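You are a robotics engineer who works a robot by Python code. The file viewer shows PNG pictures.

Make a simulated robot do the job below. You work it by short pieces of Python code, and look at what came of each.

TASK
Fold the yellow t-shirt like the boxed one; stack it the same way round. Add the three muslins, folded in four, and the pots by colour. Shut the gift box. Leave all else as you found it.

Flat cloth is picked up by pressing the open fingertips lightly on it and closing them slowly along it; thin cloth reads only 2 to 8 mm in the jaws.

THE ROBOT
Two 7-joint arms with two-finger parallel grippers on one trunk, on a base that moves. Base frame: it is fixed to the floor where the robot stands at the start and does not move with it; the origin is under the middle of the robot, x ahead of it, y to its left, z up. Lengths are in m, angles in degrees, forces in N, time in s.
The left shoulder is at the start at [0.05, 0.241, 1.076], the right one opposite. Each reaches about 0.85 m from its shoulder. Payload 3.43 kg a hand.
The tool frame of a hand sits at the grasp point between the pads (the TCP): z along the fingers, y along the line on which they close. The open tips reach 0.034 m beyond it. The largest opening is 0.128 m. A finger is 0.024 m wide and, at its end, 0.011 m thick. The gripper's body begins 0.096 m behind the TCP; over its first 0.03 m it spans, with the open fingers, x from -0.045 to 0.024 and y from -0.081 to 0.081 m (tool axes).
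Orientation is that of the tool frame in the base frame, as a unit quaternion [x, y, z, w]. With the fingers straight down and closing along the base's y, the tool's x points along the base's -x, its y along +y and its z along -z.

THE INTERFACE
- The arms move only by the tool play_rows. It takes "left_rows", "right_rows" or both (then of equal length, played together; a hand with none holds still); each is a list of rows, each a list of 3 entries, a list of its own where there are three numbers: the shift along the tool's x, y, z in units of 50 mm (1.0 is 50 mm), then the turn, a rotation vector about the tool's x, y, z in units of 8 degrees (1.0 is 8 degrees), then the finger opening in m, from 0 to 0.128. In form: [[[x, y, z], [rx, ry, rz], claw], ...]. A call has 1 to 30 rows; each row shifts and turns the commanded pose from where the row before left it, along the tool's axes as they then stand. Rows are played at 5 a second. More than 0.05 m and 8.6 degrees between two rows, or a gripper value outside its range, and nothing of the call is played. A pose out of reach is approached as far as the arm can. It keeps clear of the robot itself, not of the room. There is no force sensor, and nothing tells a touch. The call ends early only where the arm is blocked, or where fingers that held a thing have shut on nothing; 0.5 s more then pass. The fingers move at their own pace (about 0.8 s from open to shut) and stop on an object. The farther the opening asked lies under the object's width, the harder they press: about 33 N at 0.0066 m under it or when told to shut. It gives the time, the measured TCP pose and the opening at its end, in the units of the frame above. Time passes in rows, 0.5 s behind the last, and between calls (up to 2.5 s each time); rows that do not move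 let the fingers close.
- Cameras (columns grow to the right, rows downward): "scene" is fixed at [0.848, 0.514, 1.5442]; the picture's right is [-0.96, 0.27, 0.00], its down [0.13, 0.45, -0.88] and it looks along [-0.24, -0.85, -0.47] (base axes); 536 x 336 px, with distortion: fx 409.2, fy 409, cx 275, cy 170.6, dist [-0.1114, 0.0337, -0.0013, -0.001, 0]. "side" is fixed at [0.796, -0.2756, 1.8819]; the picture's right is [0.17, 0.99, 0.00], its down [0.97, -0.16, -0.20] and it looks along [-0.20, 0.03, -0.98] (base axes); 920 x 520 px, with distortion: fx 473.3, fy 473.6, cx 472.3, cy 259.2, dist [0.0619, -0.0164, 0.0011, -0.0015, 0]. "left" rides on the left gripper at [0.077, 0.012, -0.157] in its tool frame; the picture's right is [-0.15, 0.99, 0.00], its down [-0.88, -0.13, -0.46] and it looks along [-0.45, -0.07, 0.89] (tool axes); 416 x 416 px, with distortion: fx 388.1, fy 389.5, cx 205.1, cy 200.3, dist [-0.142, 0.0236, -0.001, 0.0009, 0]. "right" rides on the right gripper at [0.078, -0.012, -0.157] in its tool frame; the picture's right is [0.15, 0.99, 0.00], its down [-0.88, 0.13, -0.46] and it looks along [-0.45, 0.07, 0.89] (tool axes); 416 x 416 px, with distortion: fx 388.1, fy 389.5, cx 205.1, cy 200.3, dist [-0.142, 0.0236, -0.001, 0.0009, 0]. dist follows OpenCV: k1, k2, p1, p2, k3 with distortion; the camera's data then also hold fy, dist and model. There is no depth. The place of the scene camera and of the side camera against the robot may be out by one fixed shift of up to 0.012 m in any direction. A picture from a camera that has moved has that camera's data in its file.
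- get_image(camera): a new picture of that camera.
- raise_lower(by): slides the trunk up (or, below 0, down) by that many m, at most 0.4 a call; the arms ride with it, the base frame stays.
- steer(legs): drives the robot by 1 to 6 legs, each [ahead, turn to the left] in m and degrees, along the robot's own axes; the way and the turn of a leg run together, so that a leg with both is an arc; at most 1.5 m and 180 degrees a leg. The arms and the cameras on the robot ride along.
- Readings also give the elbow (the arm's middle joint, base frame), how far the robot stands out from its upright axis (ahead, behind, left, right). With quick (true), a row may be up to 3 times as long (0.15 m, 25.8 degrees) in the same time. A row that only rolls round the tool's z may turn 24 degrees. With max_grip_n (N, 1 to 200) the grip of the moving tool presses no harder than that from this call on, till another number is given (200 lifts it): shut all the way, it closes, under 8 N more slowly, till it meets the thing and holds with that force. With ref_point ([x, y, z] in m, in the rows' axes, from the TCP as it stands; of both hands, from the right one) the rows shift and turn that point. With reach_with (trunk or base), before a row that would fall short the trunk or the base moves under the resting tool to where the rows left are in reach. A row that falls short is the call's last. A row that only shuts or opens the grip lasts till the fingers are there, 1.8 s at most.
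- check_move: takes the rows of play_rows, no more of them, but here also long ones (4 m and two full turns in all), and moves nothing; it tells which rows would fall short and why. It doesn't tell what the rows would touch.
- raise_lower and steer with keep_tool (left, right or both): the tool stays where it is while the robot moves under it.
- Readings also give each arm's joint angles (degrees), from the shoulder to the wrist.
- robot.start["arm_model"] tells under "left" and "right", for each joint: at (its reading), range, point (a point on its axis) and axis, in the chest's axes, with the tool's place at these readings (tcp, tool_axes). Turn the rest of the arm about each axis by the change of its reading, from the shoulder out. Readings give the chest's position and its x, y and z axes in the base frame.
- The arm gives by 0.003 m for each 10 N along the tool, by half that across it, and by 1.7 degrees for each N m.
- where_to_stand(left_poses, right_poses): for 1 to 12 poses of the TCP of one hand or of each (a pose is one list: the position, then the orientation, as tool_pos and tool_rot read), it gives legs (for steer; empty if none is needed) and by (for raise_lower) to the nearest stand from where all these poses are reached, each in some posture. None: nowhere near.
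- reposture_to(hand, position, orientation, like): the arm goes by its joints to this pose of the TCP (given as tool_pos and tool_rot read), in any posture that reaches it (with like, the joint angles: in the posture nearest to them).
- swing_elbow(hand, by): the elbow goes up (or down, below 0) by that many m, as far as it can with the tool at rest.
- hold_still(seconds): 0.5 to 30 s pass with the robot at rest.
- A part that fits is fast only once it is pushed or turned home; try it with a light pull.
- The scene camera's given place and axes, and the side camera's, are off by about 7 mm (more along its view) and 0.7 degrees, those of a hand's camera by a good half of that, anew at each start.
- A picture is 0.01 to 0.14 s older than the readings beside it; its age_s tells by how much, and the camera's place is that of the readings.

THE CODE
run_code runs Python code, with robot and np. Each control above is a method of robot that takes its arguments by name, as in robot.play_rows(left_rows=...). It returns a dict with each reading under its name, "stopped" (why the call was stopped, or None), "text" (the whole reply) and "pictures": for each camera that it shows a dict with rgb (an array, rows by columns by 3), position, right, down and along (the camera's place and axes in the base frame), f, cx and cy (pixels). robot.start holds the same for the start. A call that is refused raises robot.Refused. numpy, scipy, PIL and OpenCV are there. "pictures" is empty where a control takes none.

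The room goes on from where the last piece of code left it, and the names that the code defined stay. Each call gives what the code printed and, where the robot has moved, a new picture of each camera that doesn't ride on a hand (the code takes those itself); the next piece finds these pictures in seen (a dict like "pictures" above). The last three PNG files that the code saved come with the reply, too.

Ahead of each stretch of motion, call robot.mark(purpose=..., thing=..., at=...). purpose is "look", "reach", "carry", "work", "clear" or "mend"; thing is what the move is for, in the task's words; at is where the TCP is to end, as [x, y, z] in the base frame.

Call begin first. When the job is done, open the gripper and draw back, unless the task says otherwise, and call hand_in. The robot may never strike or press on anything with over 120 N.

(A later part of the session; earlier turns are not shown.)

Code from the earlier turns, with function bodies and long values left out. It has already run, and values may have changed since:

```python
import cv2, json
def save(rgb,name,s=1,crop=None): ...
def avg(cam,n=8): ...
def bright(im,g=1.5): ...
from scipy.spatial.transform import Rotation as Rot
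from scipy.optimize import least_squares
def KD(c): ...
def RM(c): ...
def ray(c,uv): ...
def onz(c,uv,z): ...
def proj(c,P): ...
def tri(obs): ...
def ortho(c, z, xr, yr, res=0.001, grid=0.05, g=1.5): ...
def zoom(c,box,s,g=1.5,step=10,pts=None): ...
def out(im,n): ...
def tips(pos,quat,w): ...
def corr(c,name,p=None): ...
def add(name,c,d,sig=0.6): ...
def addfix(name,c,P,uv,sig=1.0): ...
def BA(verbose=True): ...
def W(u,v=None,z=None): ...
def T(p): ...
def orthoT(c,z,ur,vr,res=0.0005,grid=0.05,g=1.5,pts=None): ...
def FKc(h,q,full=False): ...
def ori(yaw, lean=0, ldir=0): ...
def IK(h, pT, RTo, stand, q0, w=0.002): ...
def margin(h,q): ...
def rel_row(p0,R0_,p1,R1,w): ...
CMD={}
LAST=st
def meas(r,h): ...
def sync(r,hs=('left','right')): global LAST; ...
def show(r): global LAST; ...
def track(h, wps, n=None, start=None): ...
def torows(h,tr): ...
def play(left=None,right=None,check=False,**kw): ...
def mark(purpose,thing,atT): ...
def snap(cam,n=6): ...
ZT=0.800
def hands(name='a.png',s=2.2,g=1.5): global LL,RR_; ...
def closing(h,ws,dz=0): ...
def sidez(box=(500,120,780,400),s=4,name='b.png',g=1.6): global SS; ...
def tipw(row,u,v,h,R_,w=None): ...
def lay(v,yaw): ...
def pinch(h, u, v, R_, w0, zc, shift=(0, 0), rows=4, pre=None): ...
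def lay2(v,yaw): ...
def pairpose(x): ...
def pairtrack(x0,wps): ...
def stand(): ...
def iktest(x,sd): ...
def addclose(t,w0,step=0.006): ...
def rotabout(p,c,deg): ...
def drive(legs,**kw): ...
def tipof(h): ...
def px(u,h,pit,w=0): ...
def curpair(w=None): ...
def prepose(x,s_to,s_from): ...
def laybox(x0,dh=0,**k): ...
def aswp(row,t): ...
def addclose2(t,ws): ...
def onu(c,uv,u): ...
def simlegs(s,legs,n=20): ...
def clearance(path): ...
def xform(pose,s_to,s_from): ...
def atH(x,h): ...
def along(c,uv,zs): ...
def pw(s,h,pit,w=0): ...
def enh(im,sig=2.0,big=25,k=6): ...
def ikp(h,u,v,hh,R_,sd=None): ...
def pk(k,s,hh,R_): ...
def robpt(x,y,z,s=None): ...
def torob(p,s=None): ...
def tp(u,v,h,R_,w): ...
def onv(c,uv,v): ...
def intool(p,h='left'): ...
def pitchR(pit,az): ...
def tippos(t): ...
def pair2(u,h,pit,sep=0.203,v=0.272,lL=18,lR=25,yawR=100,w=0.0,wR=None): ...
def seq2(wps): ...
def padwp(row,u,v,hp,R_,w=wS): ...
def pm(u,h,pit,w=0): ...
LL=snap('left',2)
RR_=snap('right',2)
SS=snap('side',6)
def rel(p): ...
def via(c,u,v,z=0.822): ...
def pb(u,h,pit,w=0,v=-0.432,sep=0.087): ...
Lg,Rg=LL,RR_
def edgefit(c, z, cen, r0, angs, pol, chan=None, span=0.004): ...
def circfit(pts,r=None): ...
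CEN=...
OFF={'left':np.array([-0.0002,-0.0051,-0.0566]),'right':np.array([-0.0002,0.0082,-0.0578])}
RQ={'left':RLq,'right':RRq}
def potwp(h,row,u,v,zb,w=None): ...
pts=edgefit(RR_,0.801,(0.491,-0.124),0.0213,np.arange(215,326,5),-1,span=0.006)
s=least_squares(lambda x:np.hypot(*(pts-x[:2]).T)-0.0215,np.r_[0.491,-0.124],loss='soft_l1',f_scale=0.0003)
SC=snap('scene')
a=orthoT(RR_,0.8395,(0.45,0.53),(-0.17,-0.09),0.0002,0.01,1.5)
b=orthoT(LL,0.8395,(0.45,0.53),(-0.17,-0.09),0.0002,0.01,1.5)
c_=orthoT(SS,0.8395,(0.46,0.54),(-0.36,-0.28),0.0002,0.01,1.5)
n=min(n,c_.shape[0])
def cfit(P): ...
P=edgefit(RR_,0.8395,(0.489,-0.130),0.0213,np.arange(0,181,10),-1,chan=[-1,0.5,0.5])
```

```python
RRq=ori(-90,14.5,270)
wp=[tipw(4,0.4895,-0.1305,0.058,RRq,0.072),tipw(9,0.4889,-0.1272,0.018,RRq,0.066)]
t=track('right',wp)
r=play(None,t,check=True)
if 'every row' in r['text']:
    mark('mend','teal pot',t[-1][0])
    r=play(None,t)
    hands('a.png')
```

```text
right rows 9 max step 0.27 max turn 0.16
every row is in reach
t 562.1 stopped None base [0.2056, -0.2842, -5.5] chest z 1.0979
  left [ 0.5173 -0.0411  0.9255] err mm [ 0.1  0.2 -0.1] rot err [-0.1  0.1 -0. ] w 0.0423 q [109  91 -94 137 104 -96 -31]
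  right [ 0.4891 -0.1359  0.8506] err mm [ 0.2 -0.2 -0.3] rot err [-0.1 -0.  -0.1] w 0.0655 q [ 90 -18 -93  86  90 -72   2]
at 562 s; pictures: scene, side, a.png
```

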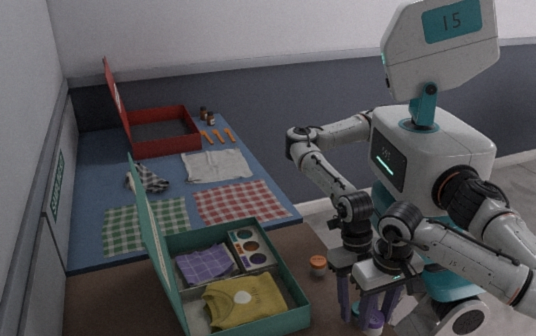

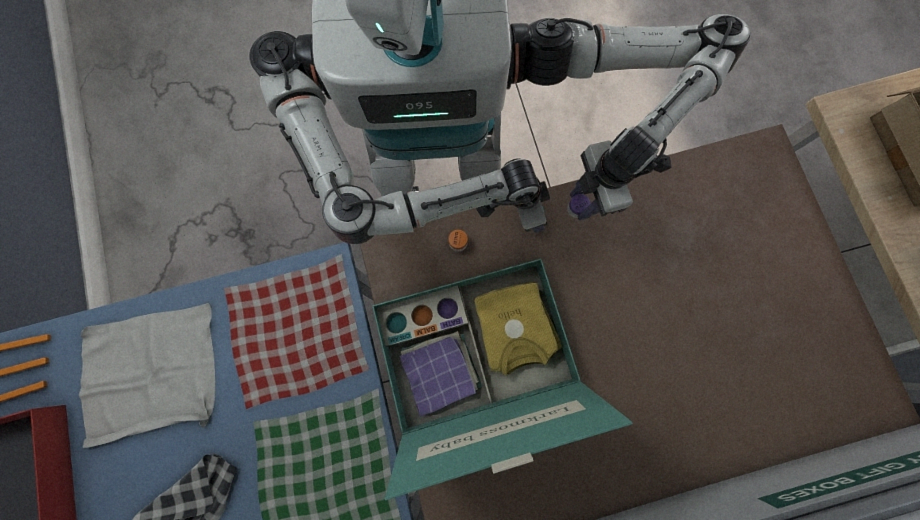

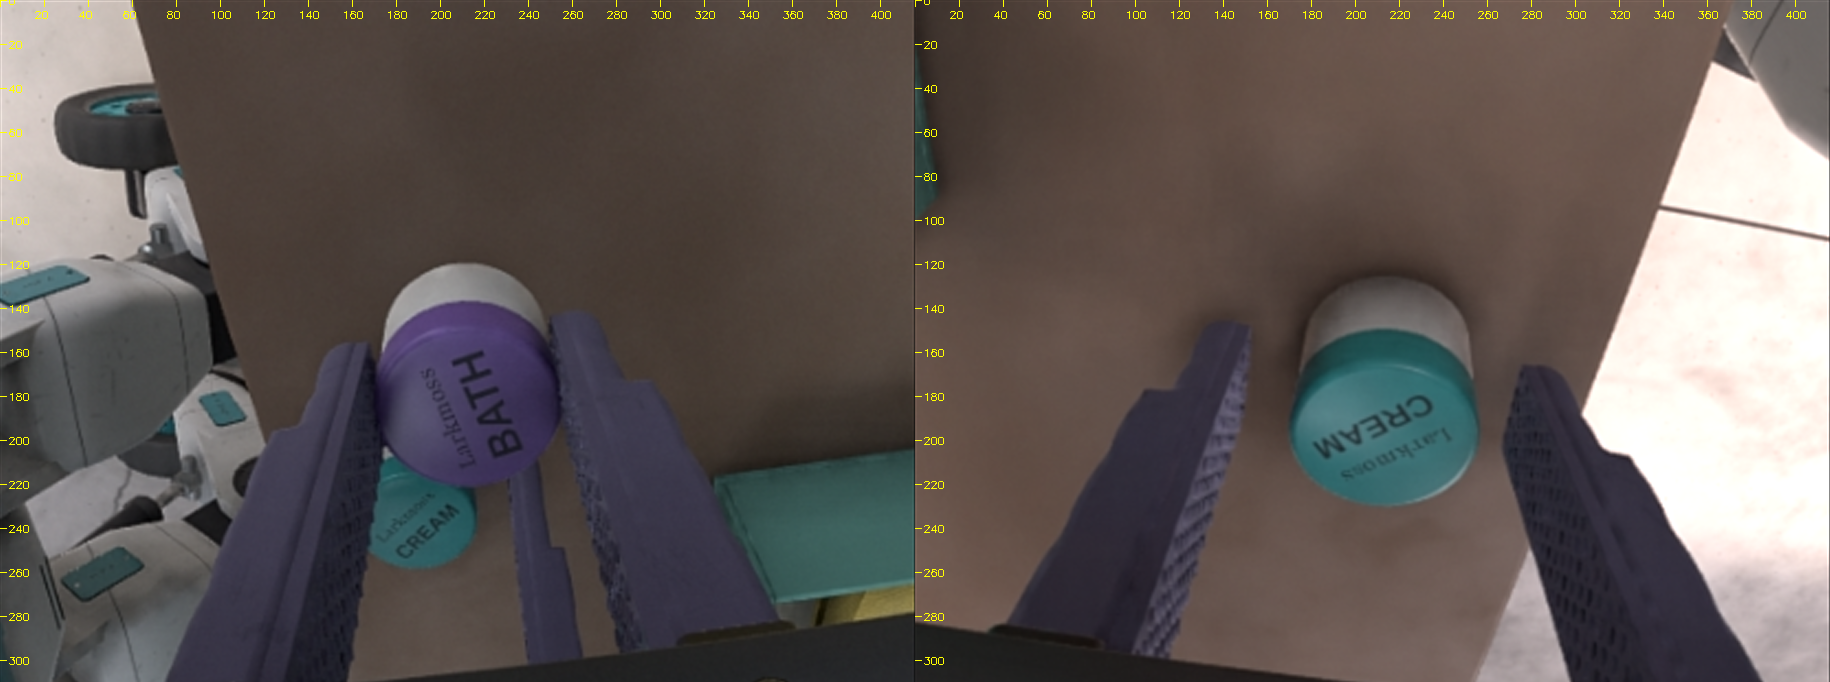

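```python
P=edgefit(RR_,0.8395,(0.489,-0.130),0.0213,np.arange(0,181,10),-1,chan=[-1,0.5,0.5]);print(cfit(P))
p,R_,w=CMD['right']
t=[(p,R_,0.055),(p,R_,0.046),(p,R_,0.038),(p,R_,0.0)]
r=play(None,t)
print(r['right_gripper_width'])
hands('a.png')
P=edgefit(RR_,0.8395,(0.489,-0.130),0.0213,np.arange(40,141,10),-1,chan=[-1,0.5,0.5]);print(cfit(P))
```

```text
(array([ 0.4883, -0.1306]), np.float64(0.0211), np.float64(8e-05))
t 563.1 stopped None base [0.2056, -0.2842, -5.5] chest z 1.0979
  left [ 0.5172 -0.0412  0.9254] err mm [ 0.   0.1 -0.2] rot err [-0.1  0.1 -0. ] w 0.0423 q [109  91 -94 137 104 -96 -31]
  right [ 0.4893 -0.1359  0.8505] err mm [ 0.4 -0.2 -0.4] rot err [-0.1 -0.  -0.1] w 0.0423 q [ 90 -18 -93  86  90 -72   2]
0.0423
(array([ 0.4894, -0.1295]), np.float64(0.0208), np.float64(6e-05))
at 563 s; pictures: scene, side, a.png
```

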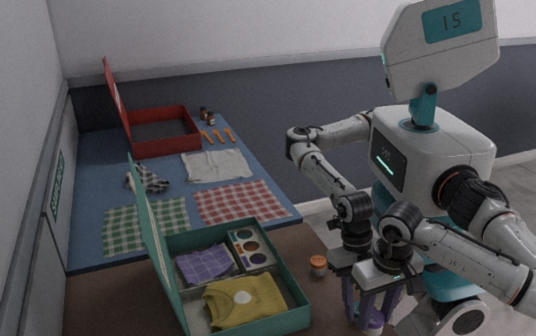

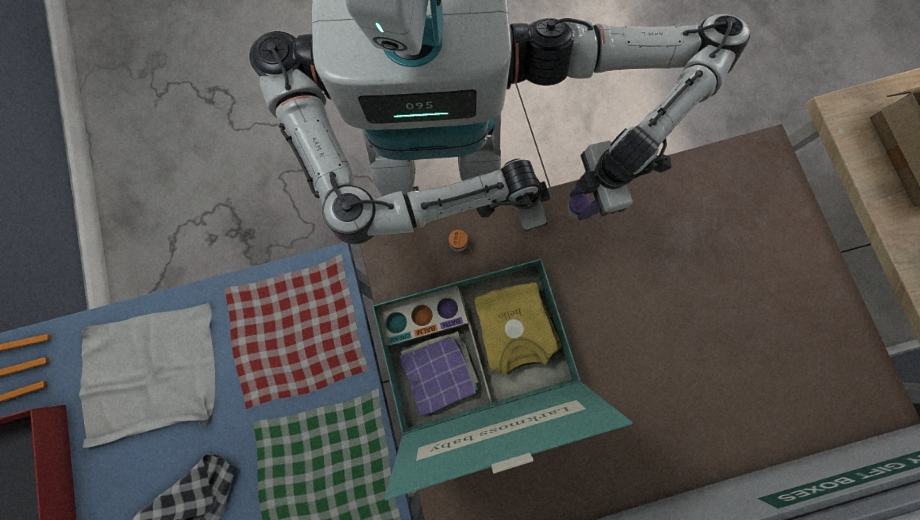

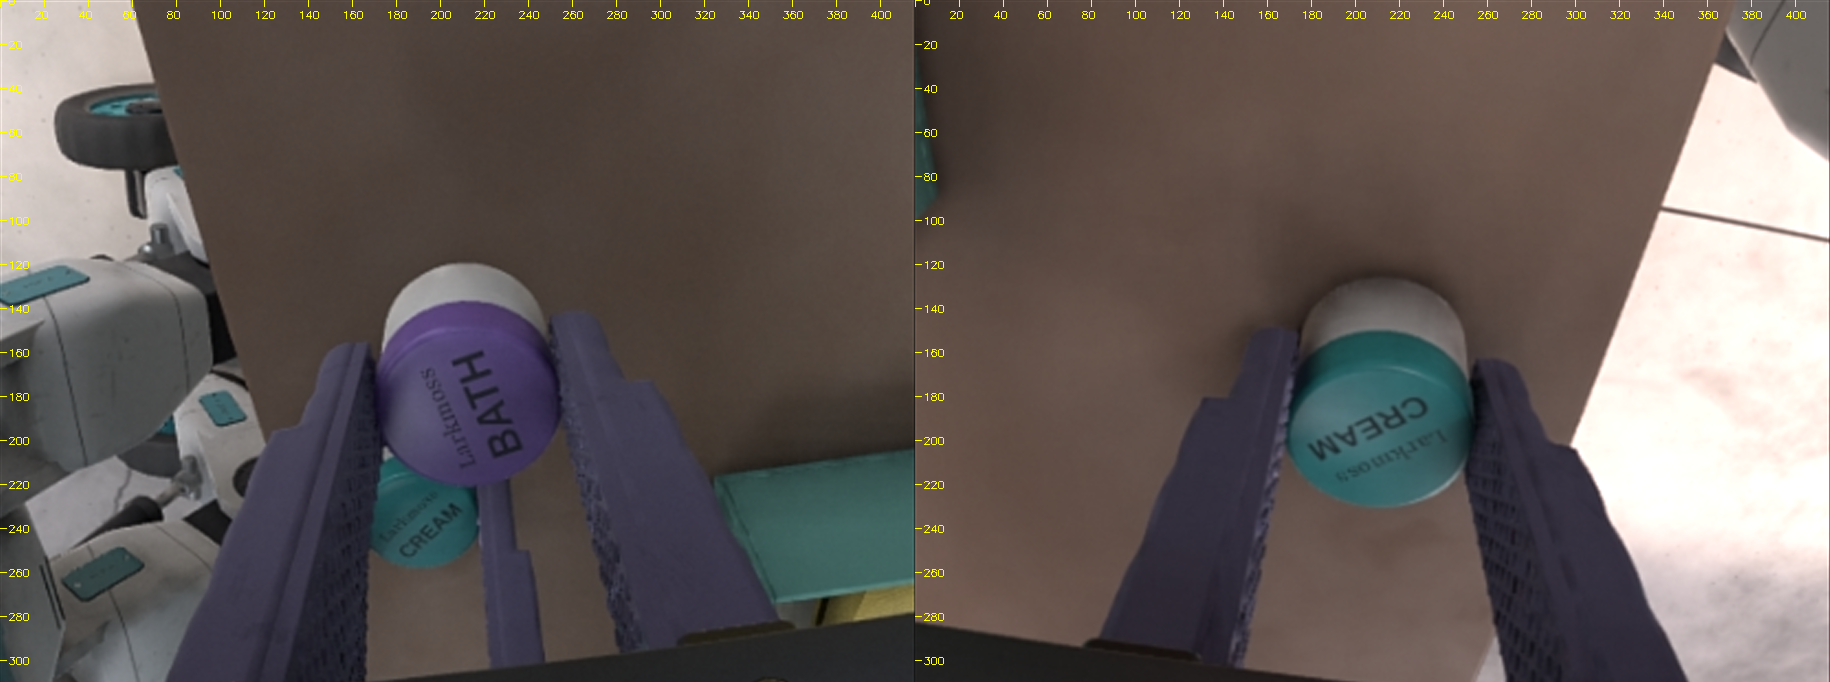

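```python
pm,Rm,_=meas(LAST,'right')
def totool(c,uv,x0,h='right'):
    pm,Rm,_=meas(LAST,h)
    o=Rm.inv().apply(T(np.array(c['position']))-pm);d=Rm.inv().apply(T(ray(c,uv)[0]))
    return o+d*(x0-o[0])/d[0]
for uv in [(174,149),(153,149),(146,165),(143,181),(131,181),(110,230),(84,288),(256,163),(272,164),(280,185),(286,200),(299,203),(325,250),(348,308)]:
    print(uv,[totool(RR_,uv,x).round(4) for x in (0.012,0.015)])
out(zoom(RR_,(60,110,380,320),5,2.0,10),'a.png')
out(orthoT(SS,0.873,(0.58,0.72),(-0.56,-0.34),0.0002,0.01,1.6),'b.png')
```

```text
(174, 149) [array([ 0.012, -0.022,  0.036]), array([ 0.015 , -0.0218,  0.0276])]
(153, 149) [array([ 0.012 , -0.0327,  0.0315]), array([ 0.015 , -0.032 ,  0.0233])]
(146, 165) [array([ 0.012 , -0.0332,  0.0087]), array([ 0.015 , -0.0325,  0.0015])]
(143, 181) [array([ 0.012 , -0.0321, -0.0093]), array([ 0.015 , -0.0314, -0.0158])]
(131, 181) [array([ 0.012 , -0.0369, -0.0109]), array([ 0.015 , -0.036 , -0.0174])]
(110, 230) [array([ 0.012 , -0.0372, -0.0508]), array([ 0.015 , -0.0363, -0.0555])]
(84, 288) [array([ 0.012 , -0.0378, -0.0807]), array([ 0.015 , -0.0368, -0.0841])]
(256, 163) [array([0.012 , 0.0221, 0.0329]), array([0.015 , 0.0205, 0.0246])]
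(272, 164) [array([0.012 , 0.0312, 0.0351]), array([0.015 , 0.0292, 0.0267])]
(280, 185) [array([0.012 , 0.0307, 0.0076]), array([0.015 , 0.0287, 0.0004])]
(286, 200) [array([ 0.012 ,  0.0306, -0.0083]), array([ 0.015 ,  0.0286, -0.0148])]
(299, 203) [array([ 0.012 ,  0.0363, -0.0095]), array([ 0.015 ,  0.0341, -0.016 ])]
(325, 250) [array([ 0.012 ,  0.038 , -0.0458]), array([ 0.015 ,  0.0356, -0.0508])]
(348, 308) [array([ 0.012 ,  0.0365, -0.0763]), array([ 0.015 ,  0.0343, -0.0799])]
at 563 s; pictures: a.png, b.png
```

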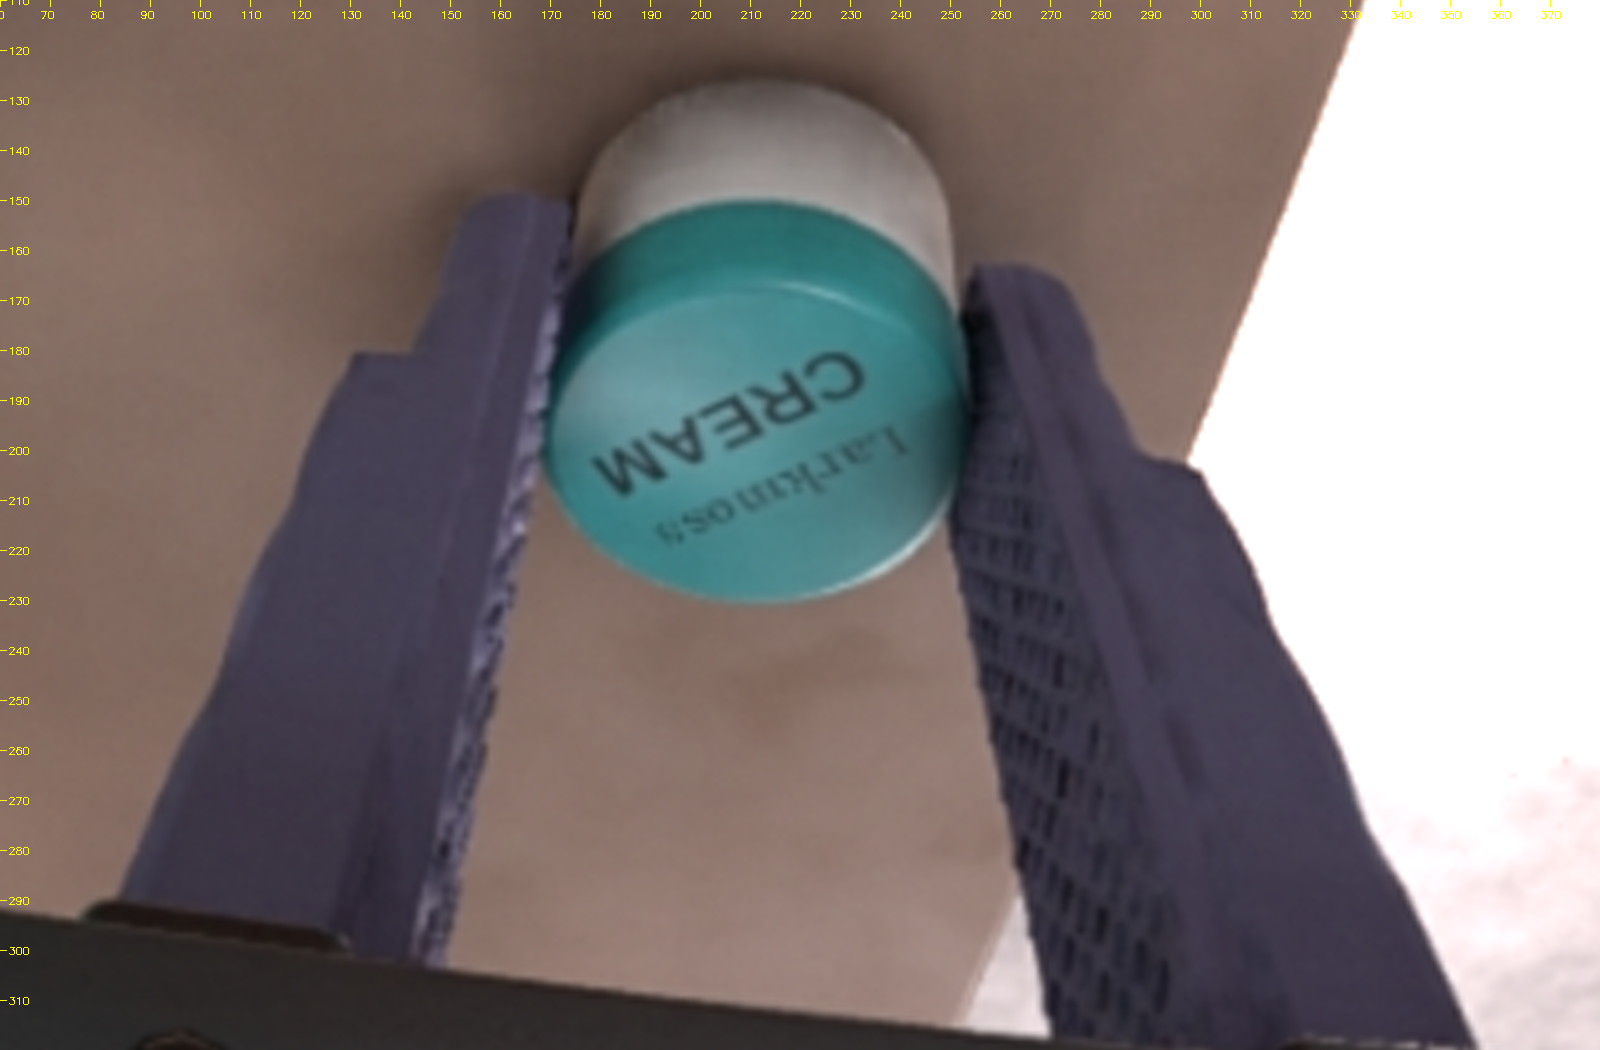

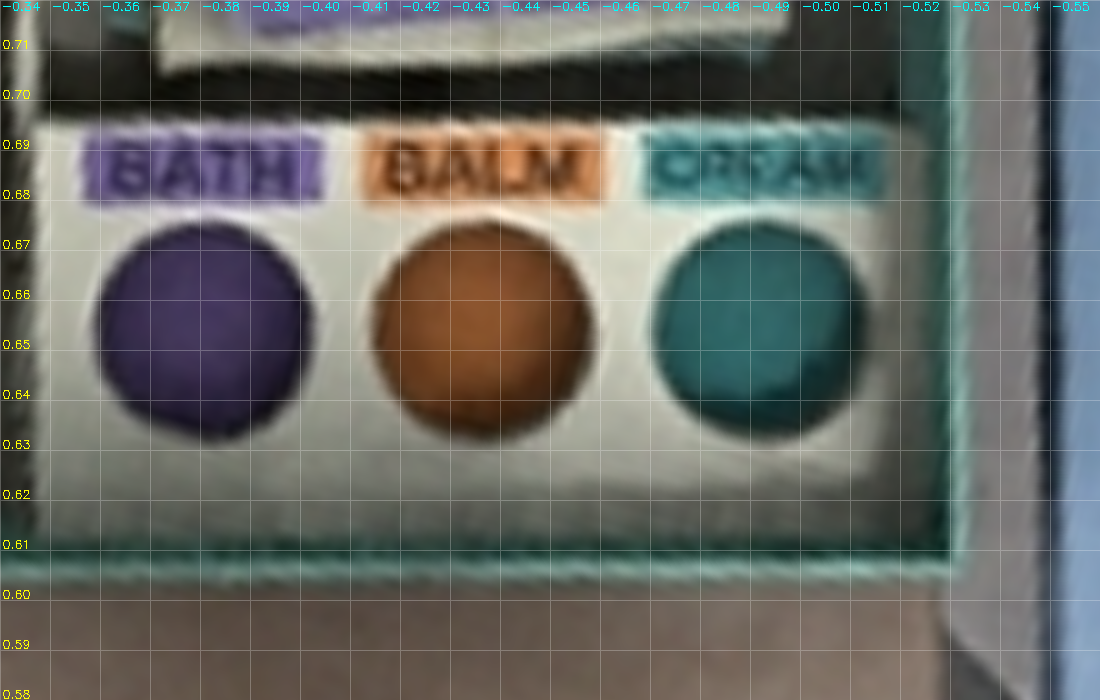

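```python
RQ['right']=RRq;OFF['right']=np.array([0,0.0059,-0.0505])
HT=(0.652,-0.499);HP=(0.6515,-0.3835);HO=(0.6515,-0.441)
tR=track('right',[potwp('right',5,0.490,-0.133,0.835),potwp('right',9,0.508,-0.168,0.885),potwp('right',16,0.592,-0.355,0.902),potwp('right',22,0.649,-0.489,0.890),potwp('right',26,*HT,0.860)])
tL=track('left',[(5,None,None,None),potwp('left',9,0.524,-0.058,0.888),potwp('left',16,0.592,-0.235,0.902),potwp('left',22,0.649,-0.373,0.890),potwp('left',26,*HP,0.860)])
r=play(tL,tR,check=True)
print(min(np.linalg.norm(a[0]-b[0]) for a,b in zip(tL,tR)))
if 'every row' in r['text']:
    mark('carry','teal and purple pots',tR[-1][0])
    r=play(tL,tR)
    hands('a.png')
```

```text
left rows 26 max step 0.68 max turn 0.02
right rows 26 max step 0.69 max turn 0.0
every row is in reach
0.10814965616058463
t 568.8 stopped None base [0.2056, -0.2842, -5.5] chest z 1.0964
  left [ 0.6511 -0.3786  0.9161] err mm [-0.6 -0.2 -0.5] rot err [-0.2 -0.1  0.1] w 0.0423 q [101  18 -95  86 101 -83 -11]
  right [ 0.6524 -0.5047  0.9104] err mm [ 0.4  0.2 -0.1] rot err [-0.2  0.  -0.1] w 0.0423 q [ 90  31 -82  84 100 -88 -48]
at 569 s; pictures: scene, side, a.png
```

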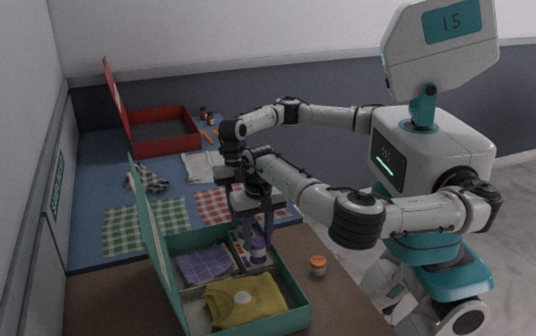

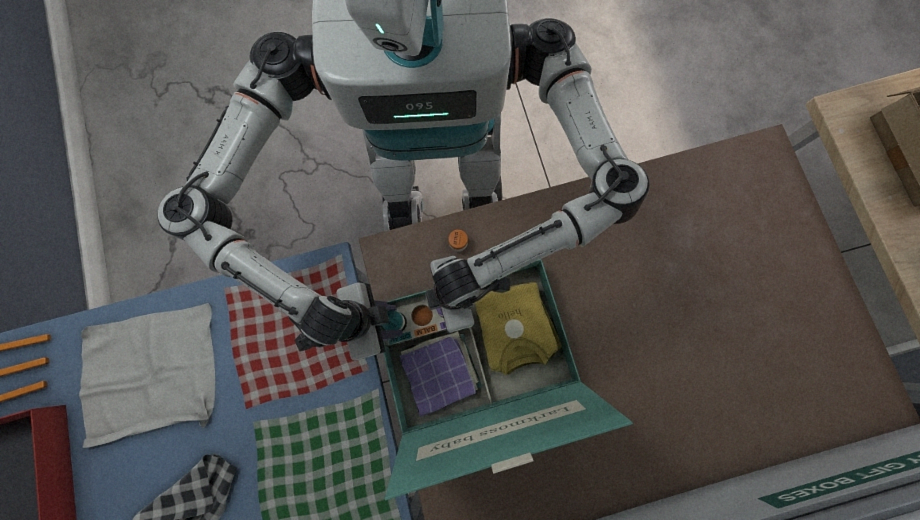

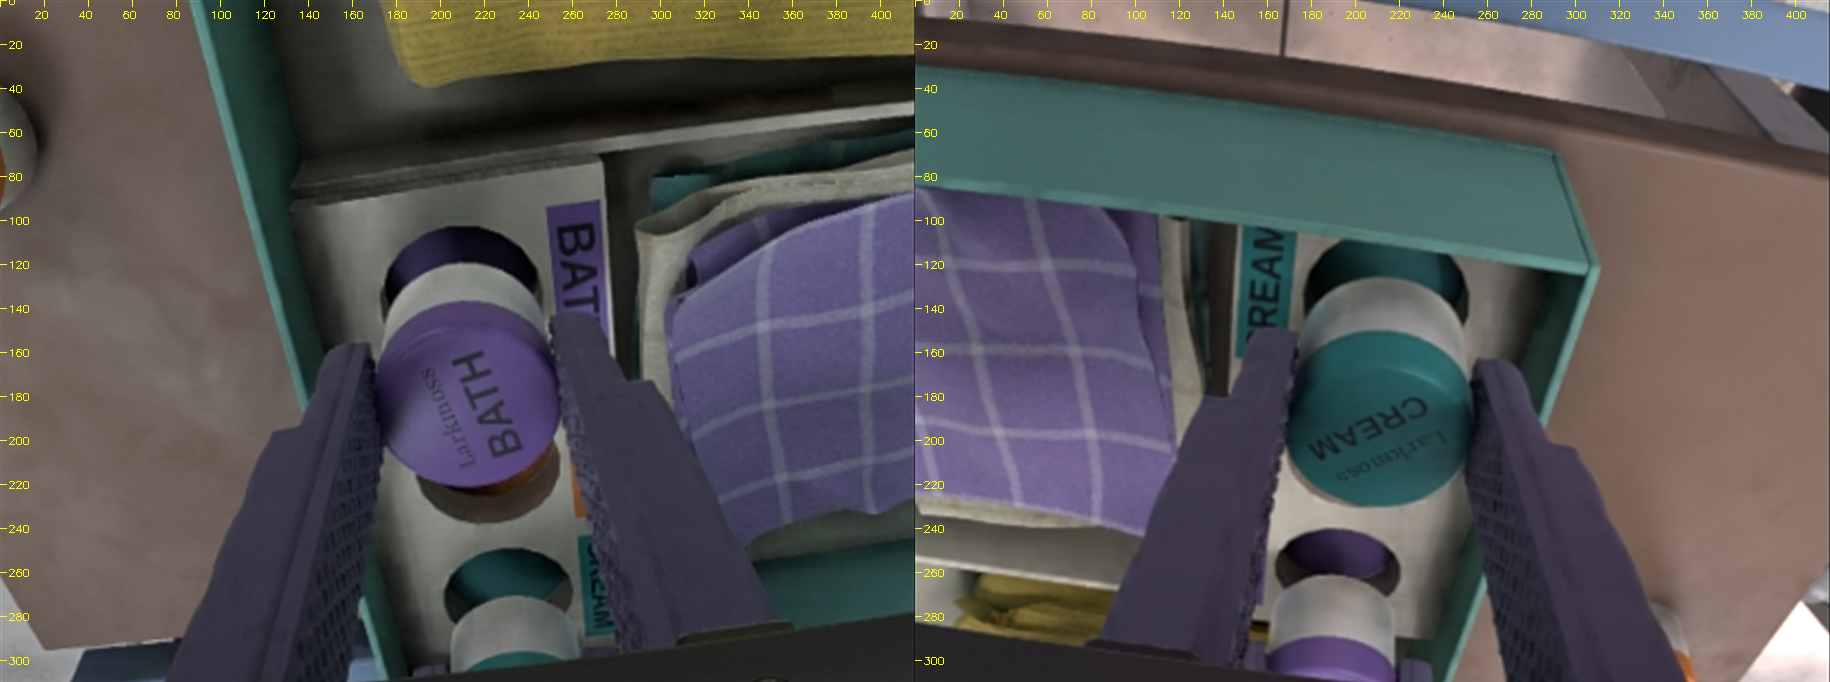

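```python
LL=snap('left',12);RR_=snap('right',12)
def ringim(c,z,cen,rs,ur,vr,g=2.0):
    im=orthoT(c,z,ur,vr,0.0002,0.01,g)
    for cc,r_,col in rs:
        for a in np.radians(np.arange(0,360,6)):
            x=(vr[1]-(cc[1]+r_*np.sin(a)))/0.0002;y=(ur[1]-(cc[0]+r_*np.cos(a)))/0.0002
            cv2.circle(im,(int(round(x)),int(round(y))),1,col,-1)
    return im
ur=(0.62,0.685);vr=(-0.535,-0.35)
hs=[(H,0.0233,(255,0,0)) for H in (HT,HP,HO)];ps=[(H,0.0213,(0,255,0)) for H in (HT,HP)]
ims=[ringim(LL,0.841,0,hs,ur,vr),ringim(RR_,0.841,0,hs,ur,vr),ringim(LL,0.860,0,ps,ur,vr),ringim(RR_,0.860,0,ps,ur,vr)]
out(np.vstack([np.hstack(ims[:2]),np.hstack(ims[2:])]),'a.png')
def cfix(P,r):
    s=least_squares(lambda c:np.linalg.norm(P-c,axis=1)-r,P.mean(0)*0+CEN,loss='soft_l1',f_scale=0.0003);return s.x.round(4),np.round(np.std(s.fun),5)
for nm,c,z,cen,r0,angs,pol in [('L purple hole',LL,0.841,HP,0.0233,np.arange(20,161,7),1),('L teal hole',LL,0.841,HT,0.0233,np.arange(10,171,7),1),('R purple hole',RR_,0.841,HP,0.0233,np.arange(190,351,7),1),
   ('R teal hole',RR_,0.841,HT,0.0233,np.r_[np.arange(185,230,5),np.arange(320,355,5)],1),
   ('L purple base',LL,0.860,HP,0.0213,np.arange(40,141,7),-1),('R teal base',RR_,0.860,HT,0.0213,np.arange(220,321,7),-1),('L teal base',LL,0.860,HT,0.0213,np.arange(40,141,7),-1),('R purple base',RR_,0.860,HP,0.0213,np.arange(220,321,7),-1)]:
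    P=edgefit(c,z,cen,r0,angs,pol,span=0.003);CEN=np.array(cen);print(nm,cfit(P),cfix(P,r0))
```

```text
L purple hole (array([ 0.6511, -0.3831]), np.float64(0.0229), np.float64(0.00011)) (array([ 0.6511, -0.3835]), np.float64(0.00015))
L teal hole (array([ 0.6517, -0.4977]), np.float64(0.023), np.float64(0.00015)) (array([ 0.6516, -0.498 ]), np.float64(0.00018))
R purple hole (array([ 0.6515, -0.3839]), np.float64(0.023), np.float64(0.00015)) (array([ 0.6515, -0.3835]), np.float64(0.00019))
R teal hole (array([ 0.6523, -0.4983]), np.float64(0.0231), np.float64(8e-05)) (array([ 0.6523, -0.4978]), np.float64(0.00011))
L purple base (array([ 0.6512, -0.3854]), np.float64(0.0218), np.float64(8e-05)) (array([ 0.6512, -0.3848]), np.float64(0.0001))
R teal base (array([ 0.6523, -0.4958]), np.float64(0.0222), np.float64(6e-05)) (array([ 0.6523, -0.4968]), np.float64(0.00011))
L teal base (array([ 0.6521, -0.4992]), np.float64(0.0201), np.float64(0.0002)) (array([ 0.652 , -0.5006]), np.float64(0.00024))
R purple base (array([ 0.6515, -0.3848]), np.float64(0.0196), np.float64(0.00019)) (array([ 0.6517, -0.3829]), np.float64(0.0003))
at 569 s; pictures: a.png
```

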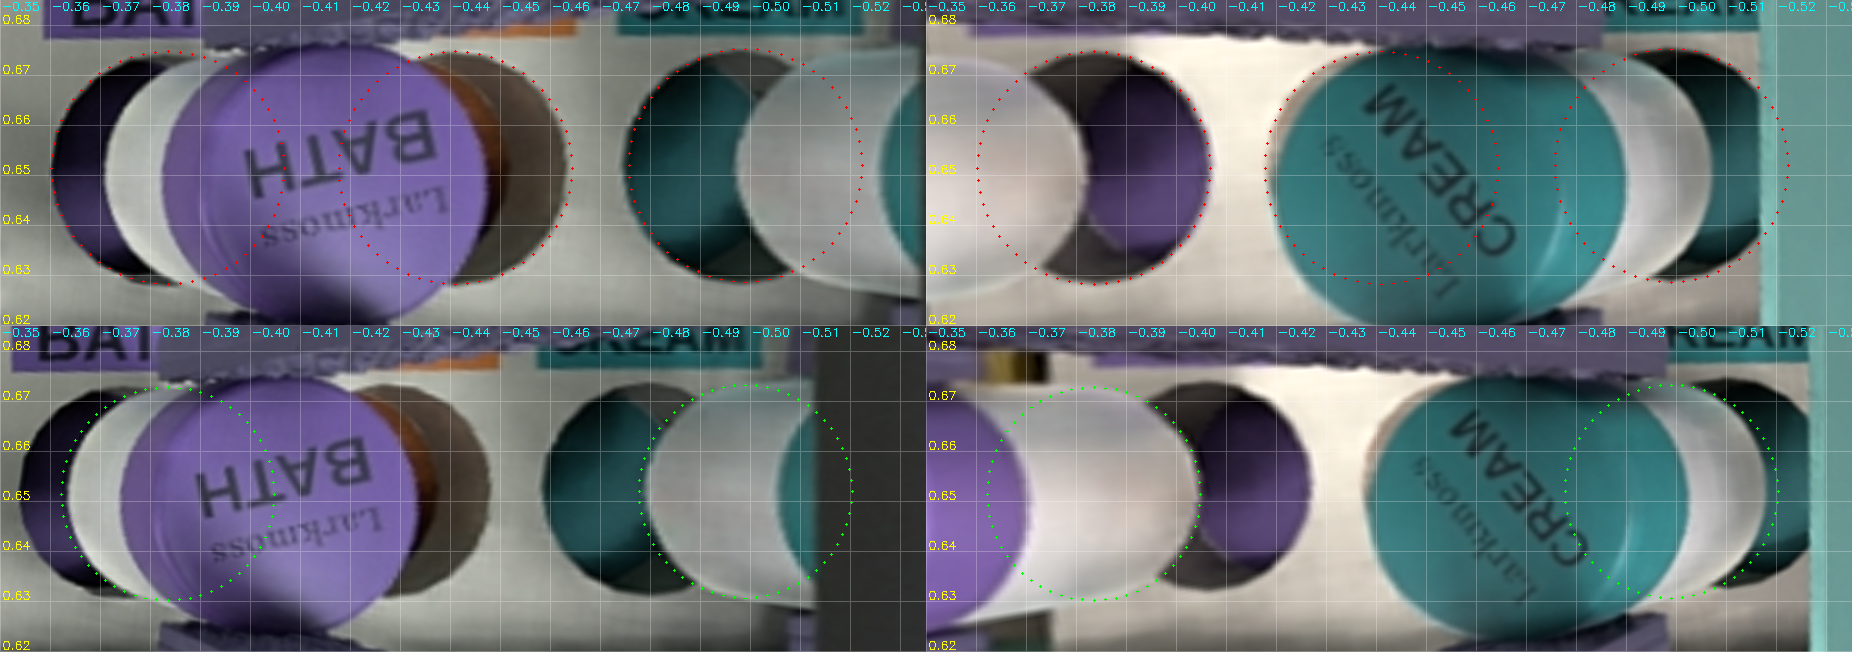

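```python
HT2=(0.652,-0.4986);HP2=(0.6515,-0.3829)
tR=track('right',[potwp('right',4,*HT2,0.843),potwp('right',9,*HT2,0.827)])
tL=track('left',[potwp('left',4,*HP2,0.843),potwp('left',9,*HP2,0.8252)])
mark('carry','teal and purple pots',tR[-1][0])
r=play(tL,tR)
hands('a.png',g=1.8)
```

```text
t 570.8 stopped None base [0.2056, -0.2841, -5.5] chest z 1.0975
  left [ 0.651  -0.3774  0.8826] err mm [-0.7  0.4  0.8] rot err [-0.2 -0.1  0.1] w 0.0423 q [ 98  18 -97  87  99 -79 -10]
  right [ 0.6522 -0.5039  0.8778] err mm [0.2 0.6 0.3] rot err [-0.4 -0.1 -0. ] w 0.0423 q [ 87  32 -83  85  97 -85 -48]
at 571 s; pictures: scene, side, a.png
```

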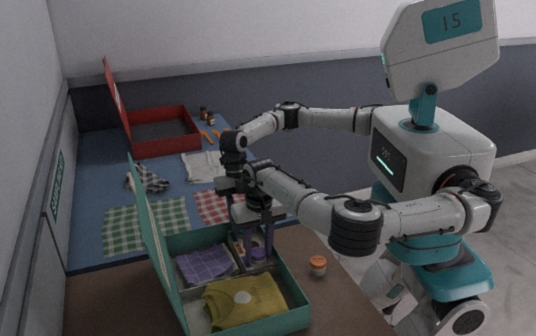

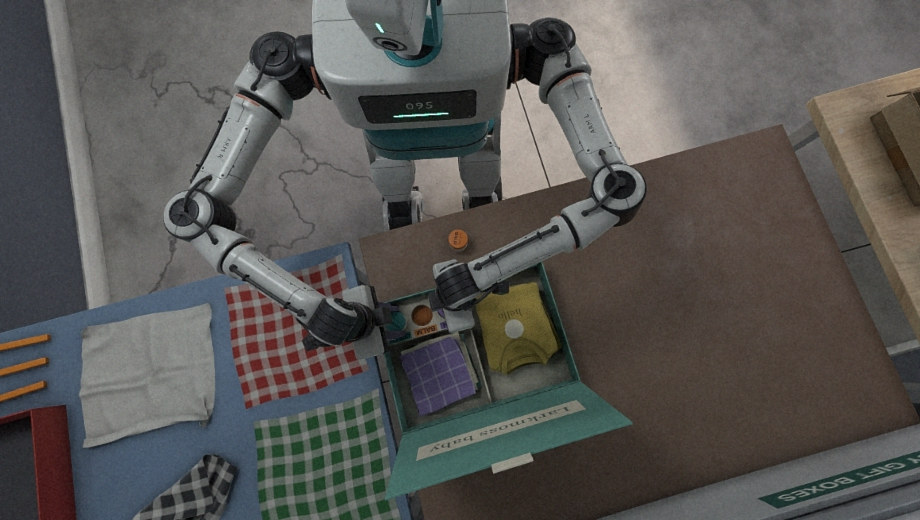

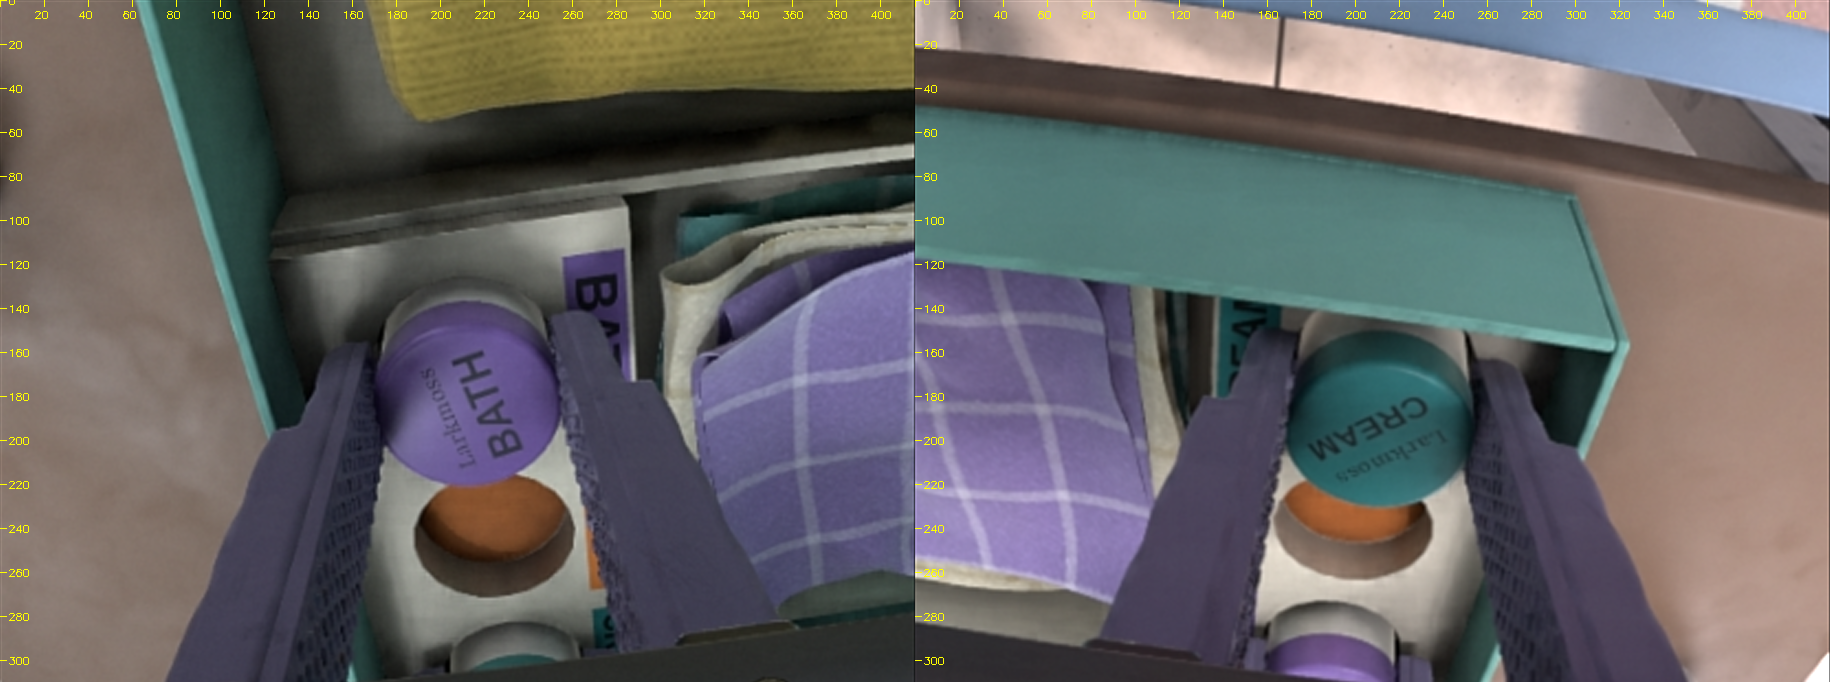

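```python
SS=snap('side',10);SC=snap('scene',10)
out(np.hstack([zoom(SS,(470,430,560,490),9,1.4,10),zoom(SC,(110,140,170,200),9,1.6,10)]),'a.png')
Hn=np.array([0.874,0.873]);Rt=0.283
def lidori(lam,side): return Rot.from_rotvec([0,-np.radians(lam),0])*ori(90,side,90)
print(lidori(40,0).apply([0,0,1]),lidori(40,15).apply([0,0,1]))
for side in (0,12,22):
  print('side',side)
  for th,lam in [(100.6,35),(100.6,45),(80,40),(60,42),(30,45),(0,45),(0,35)]:
    E=Hn+Rt*np.array([-np.cos(np.radians(th)),np.sin(np.radians(th))]);d=np.array([np.sin(np.radians(lam)),-np.cos(np.radians(lam))])
    q=E+0.018*d;print(th,lam,end='');ikp('left',round(q[0],3),-0.344,round(q[1]-ZT,3),lidori(lam,side))
```

```text
[ 0.6428  0.     -0.766 ] [ 0.6209 -0.2588 -0.7399]
side 0
100.6 35   left (np.float64(0.936), -0.344, np.float64(0.336)) [115. -10. -89.   8.  79. -82. -61.] 0.0119 m 6 [ 0.52 -0.21  1.23]
100.6 45   left (np.float64(0.939), -0.344, np.float64(0.338)) [115.   2. -93.  36.  74. -77. -44.] 0.0 m 25 [ 0.55 -0.15  1.23]
80 40   left (np.float64(0.836), -0.344, np.float64(0.338)) [ 125.   12. -100.   66.   86.  -84.  -26.] 0.0 m 31 [ 0.53 -0.08  1.27]
60 42   left (np.float64(0.745), -0.344, np.float64(0.305)) [ 131.   18. -102.   94.   87.  -86.   -5.] 0.0 m 29 [ 0.51 -0.05  1.29]
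30 45   left (np.float64(0.642), -0.344, np.float64(0.202)) [ 131.   15. -106.  121.   81.  -85.   26.] 0.0 m 23 [ 0.51 -0.07  1.29]
0 45   left (np.float64(0.604), -0.344, np.float64(0.06)) [ 114.    4. -116.  128.   62.  -89.   49.] 0.0 m 16 [ 0.55 -0.13  1.21]
0 35   left (np.float64(0.601), -0.344, np.float64(0.058)) [ 112.   11. -111.  125.   69.  -84.   38.] 0.0 m 19 [ 0.56 -0.1   1.2 ]
side 12
100.6 35   left (np.float64(0.936), -0.344, np.float64(0.336)) [115.  -1. -87.  17.  88. -78. -63.] 0.0003 m 15 [ 0.54 -0.16  1.23]
100.6 45   left (np.float64(0.939), -0.344, np.float64(0.338)) [113.  13. -89.  49.  78. -70. -45.] 0.0 m 36 [ 0.56 -0.08  1.22]
80 40   left (np.float64(0.836), -0.344, np.float64(0.338)) [121.  23. -92.  75.  85. -78. -28.] 0.0 m 37 [ 0.54 -0.03  1.25]
60 42   left (np.float64(0.745), -0.344, np.float64(0.305)) [125.  29. -94. 102.  82. -80.  -8.] 0.0 m 35 [0.53 0.01 1.26]
30 45   left (np.float64(0.642), -0.344, np.float64(0.202)) [ 124.   28. -100.  130.   70.  -82.   23.] 0.0 m 14 [ 0.53 -0.    1.25]
0 45   left (np.float64(0.604), -0.344, np.float64(0.06)) [ 105.   18. -114.  137.   44.  -89.   43.] 0.0001 m 7 [ 0.57 -0.06  1.17]
0 35   left (np.float64(0.601), -0.344, np.float64(0.058)) [ 102.   25. -106.  134.   54.  -83.   33.] 0.0 m 10 [ 0.57 -0.03  1.15]
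side 22
100.6 35   left (np.float64(0.936), -0.344, np.float64(0.336)) [112.  10. -83.  32.  93. -74. -62.] 0.0 m 30 [ 0.56 -0.1   1.22]
100.6 45   left (np.float64(0.939), -0.344, np.float64(0.338)) [110.  20. -84.  54.  83. -65. -50.] 0.0 m 43 [ 0.56 -0.05  1.2 ]
80 40   left (np.float64(0.836), -0.344, np.float64(0.338)) [116.  30. -86.  80.  86. -72. -33.] 0.0 m 43 [0.54 0.   1.22]
60 42   left (np.float64(0.745), -0.344, np.float64(0.305)) [118.  38. -87. 106.  80. -74. -13.] 0.0 m 38 [0.53 0.04 1.22]
30 45   left (np.float64(0.642), -0.344, np.float64(0.202)) [114.  39. -94. 136.  62. -77.  16.] 0.0 m 8 [0.54 0.05 1.2 ]
0 45   left (np.float64(0.604), -0.344, np.float64(0.06)) [  87.   34. -104.  142.   27.  -86.   27.] 0.0001 m 2 [0.57 0.02 1.08]
0 35   left (np.float64(0.601), -0.344, np.float64(0.058)) [ 89.  38. -98. 139.  43. -79.  22.] 0.0001 m 5 [0.56 0.04 1.09]
at 571 s; pictures: a.png
```

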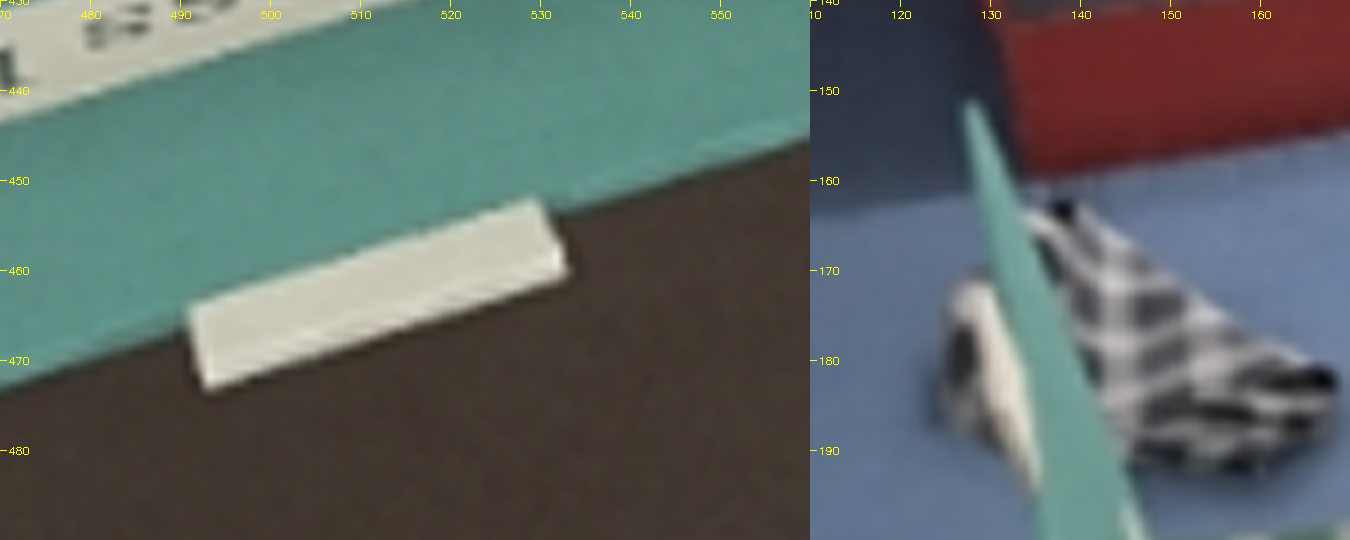

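```python
pL,RL,_=CMD['left'];pR,RRr,_=CMD['right']
tl=tipof('left');tr=tipof('right')
RO=ori(-90,4,270);RLid=lidori(45,6)
tR=track('right',[(2,None,None,0.0515),(4,None,None,0.0515),tipw(8,tr[0],tr[1]-0.003,0.092,RRr,0.0515),tipw(14,0.575,-0.41,0.105,ori(-90,10,270),0.062),tipw(20,0.508,-0.323,0.085,RO,0.072),tipw(24,0.504,-0.317,0.055,RO,0.072)])
tL=track('left',[(2,None,None,0.0515),(4,None,None,0.0515),tipw(8,tl[0],tl[1]+0.003,0.10,RL,0.0515),tipw(14,0.70,-0.345,0.255,lidori(16,6),0.055),tipw(20,0.835,-0.344,0.378,lidori(39,6),0.06),tipw(24,0.900,-0.344,0.395,RLid,0.06)])
r=play(tL,tR,check=True)
print([tippos(t).round(3).tolist() for t in tL[12:]])
```

```text
left rows 24 max step 0.65 max turn 0.56
right rows 24 max step 0.52 max turn 0.17
every row is in reach
[[0.688, -0.348, 1.03], [0.7, -0.345, 1.055], [0.716, -0.345, 1.079], [0.737, -0.344, 1.104], [0.762, -0.344, 1.128], [0.789, -0.344, 1.15], [0.814, -0.344, 1.167], [0.835, -0.344, 1.178], [0.856, -0.344, 1.184], [0.877, -0.344, 1.19], [0.893, -0.344, 1.194], [0.9, -0.344, 1.195]]
at 571 s; pictures: scene, side
```

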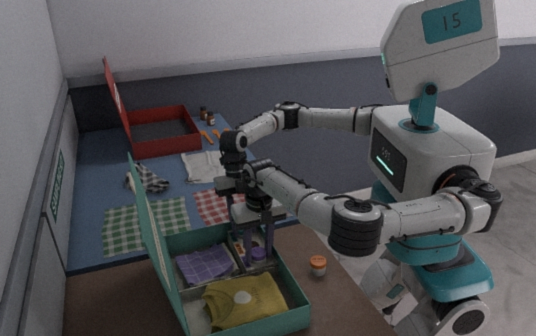

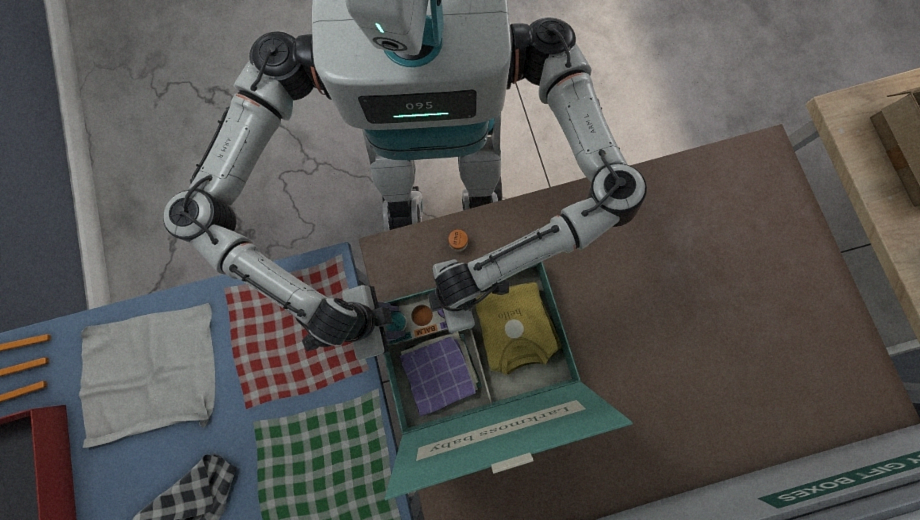

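```python
mark('clear','teal and purple pots',pR)
r=play([(pL,RL,0.0515)],[(pR,RRr,0.0515)])
if not r['stopped'] and min(r['left_gripper_width'],r['right_gripper_width'])>0.048:
    tR=track('right',[tipw(4,tr[0],tr[1]-0.003,0.092,RRr,0.0515),tipw(10,0.575,-0.41,0.105,ori(-90,10,270),0.062),tipw(16,0.508,-0.323,0.085,RO,0.072),tipw(20,0.504,-0.317,0.055,RO,0.072)])
    tL=track('left',[tipw(4,tl[0],tl[1]+0.003,0.10,RL,0.0515),tipw(10,0.70,-0.345,0.255,lidori(16,6),0.055),tipw(16,0.835,-0.344,0.378,lidori(39,6),0.06),tipw(20,0.900,-0.344,0.395,RLid,0.06)])
    r=play(tL,tR,check=True)
    if 'every row' in r['text']:
        mark('reach','orange pot',tR[-1][0])
        r=play(tL,tR)
hands('a.png',g=1.6)
```

```text
t 571.6 stopped None base [0.2056, -0.2842, -5.5] chest z 1.0974
  left [ 0.651  -0.3774  0.8813] err mm [-0.7  0.4 -0.5] rot err [-0.2 -0.1  0.1] w 0.0511 q [ 98  18 -98  87  99 -79 -10]
  right [ 0.6522 -0.5039  0.8777] err mm [0.2 0.6 0.2] rot err [-0.4 -0.1 -0. ] w 0.0514 q [ 87  32 -83  85  97 -85 -48]
left rows 20 max step 0.65 max turn 0.56
right rows 20 max step 0.52 max turn 0.17
every row is in reach
t 576.1 stopped None base [0.2056, -0.2842, -5.5] chest z 1.0973
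  left [ 0.8755 -0.341   1.219 ] err mm [-0.6 -0.6  0.1] rot err [ 0.2  0.2 -0.3] w 0.0602 q [122   8 -93  46  83 -79 -43]
  right [ 0.5043 -0.3196  0.8891] err mm [ 0.3 -0.3  0.2] rot err [0.1 0.1 0.1] w 0.0707 q [ 94   8 -88 107  94 -87  -2]
at 576 s; pictures: scene, side, a.png
```

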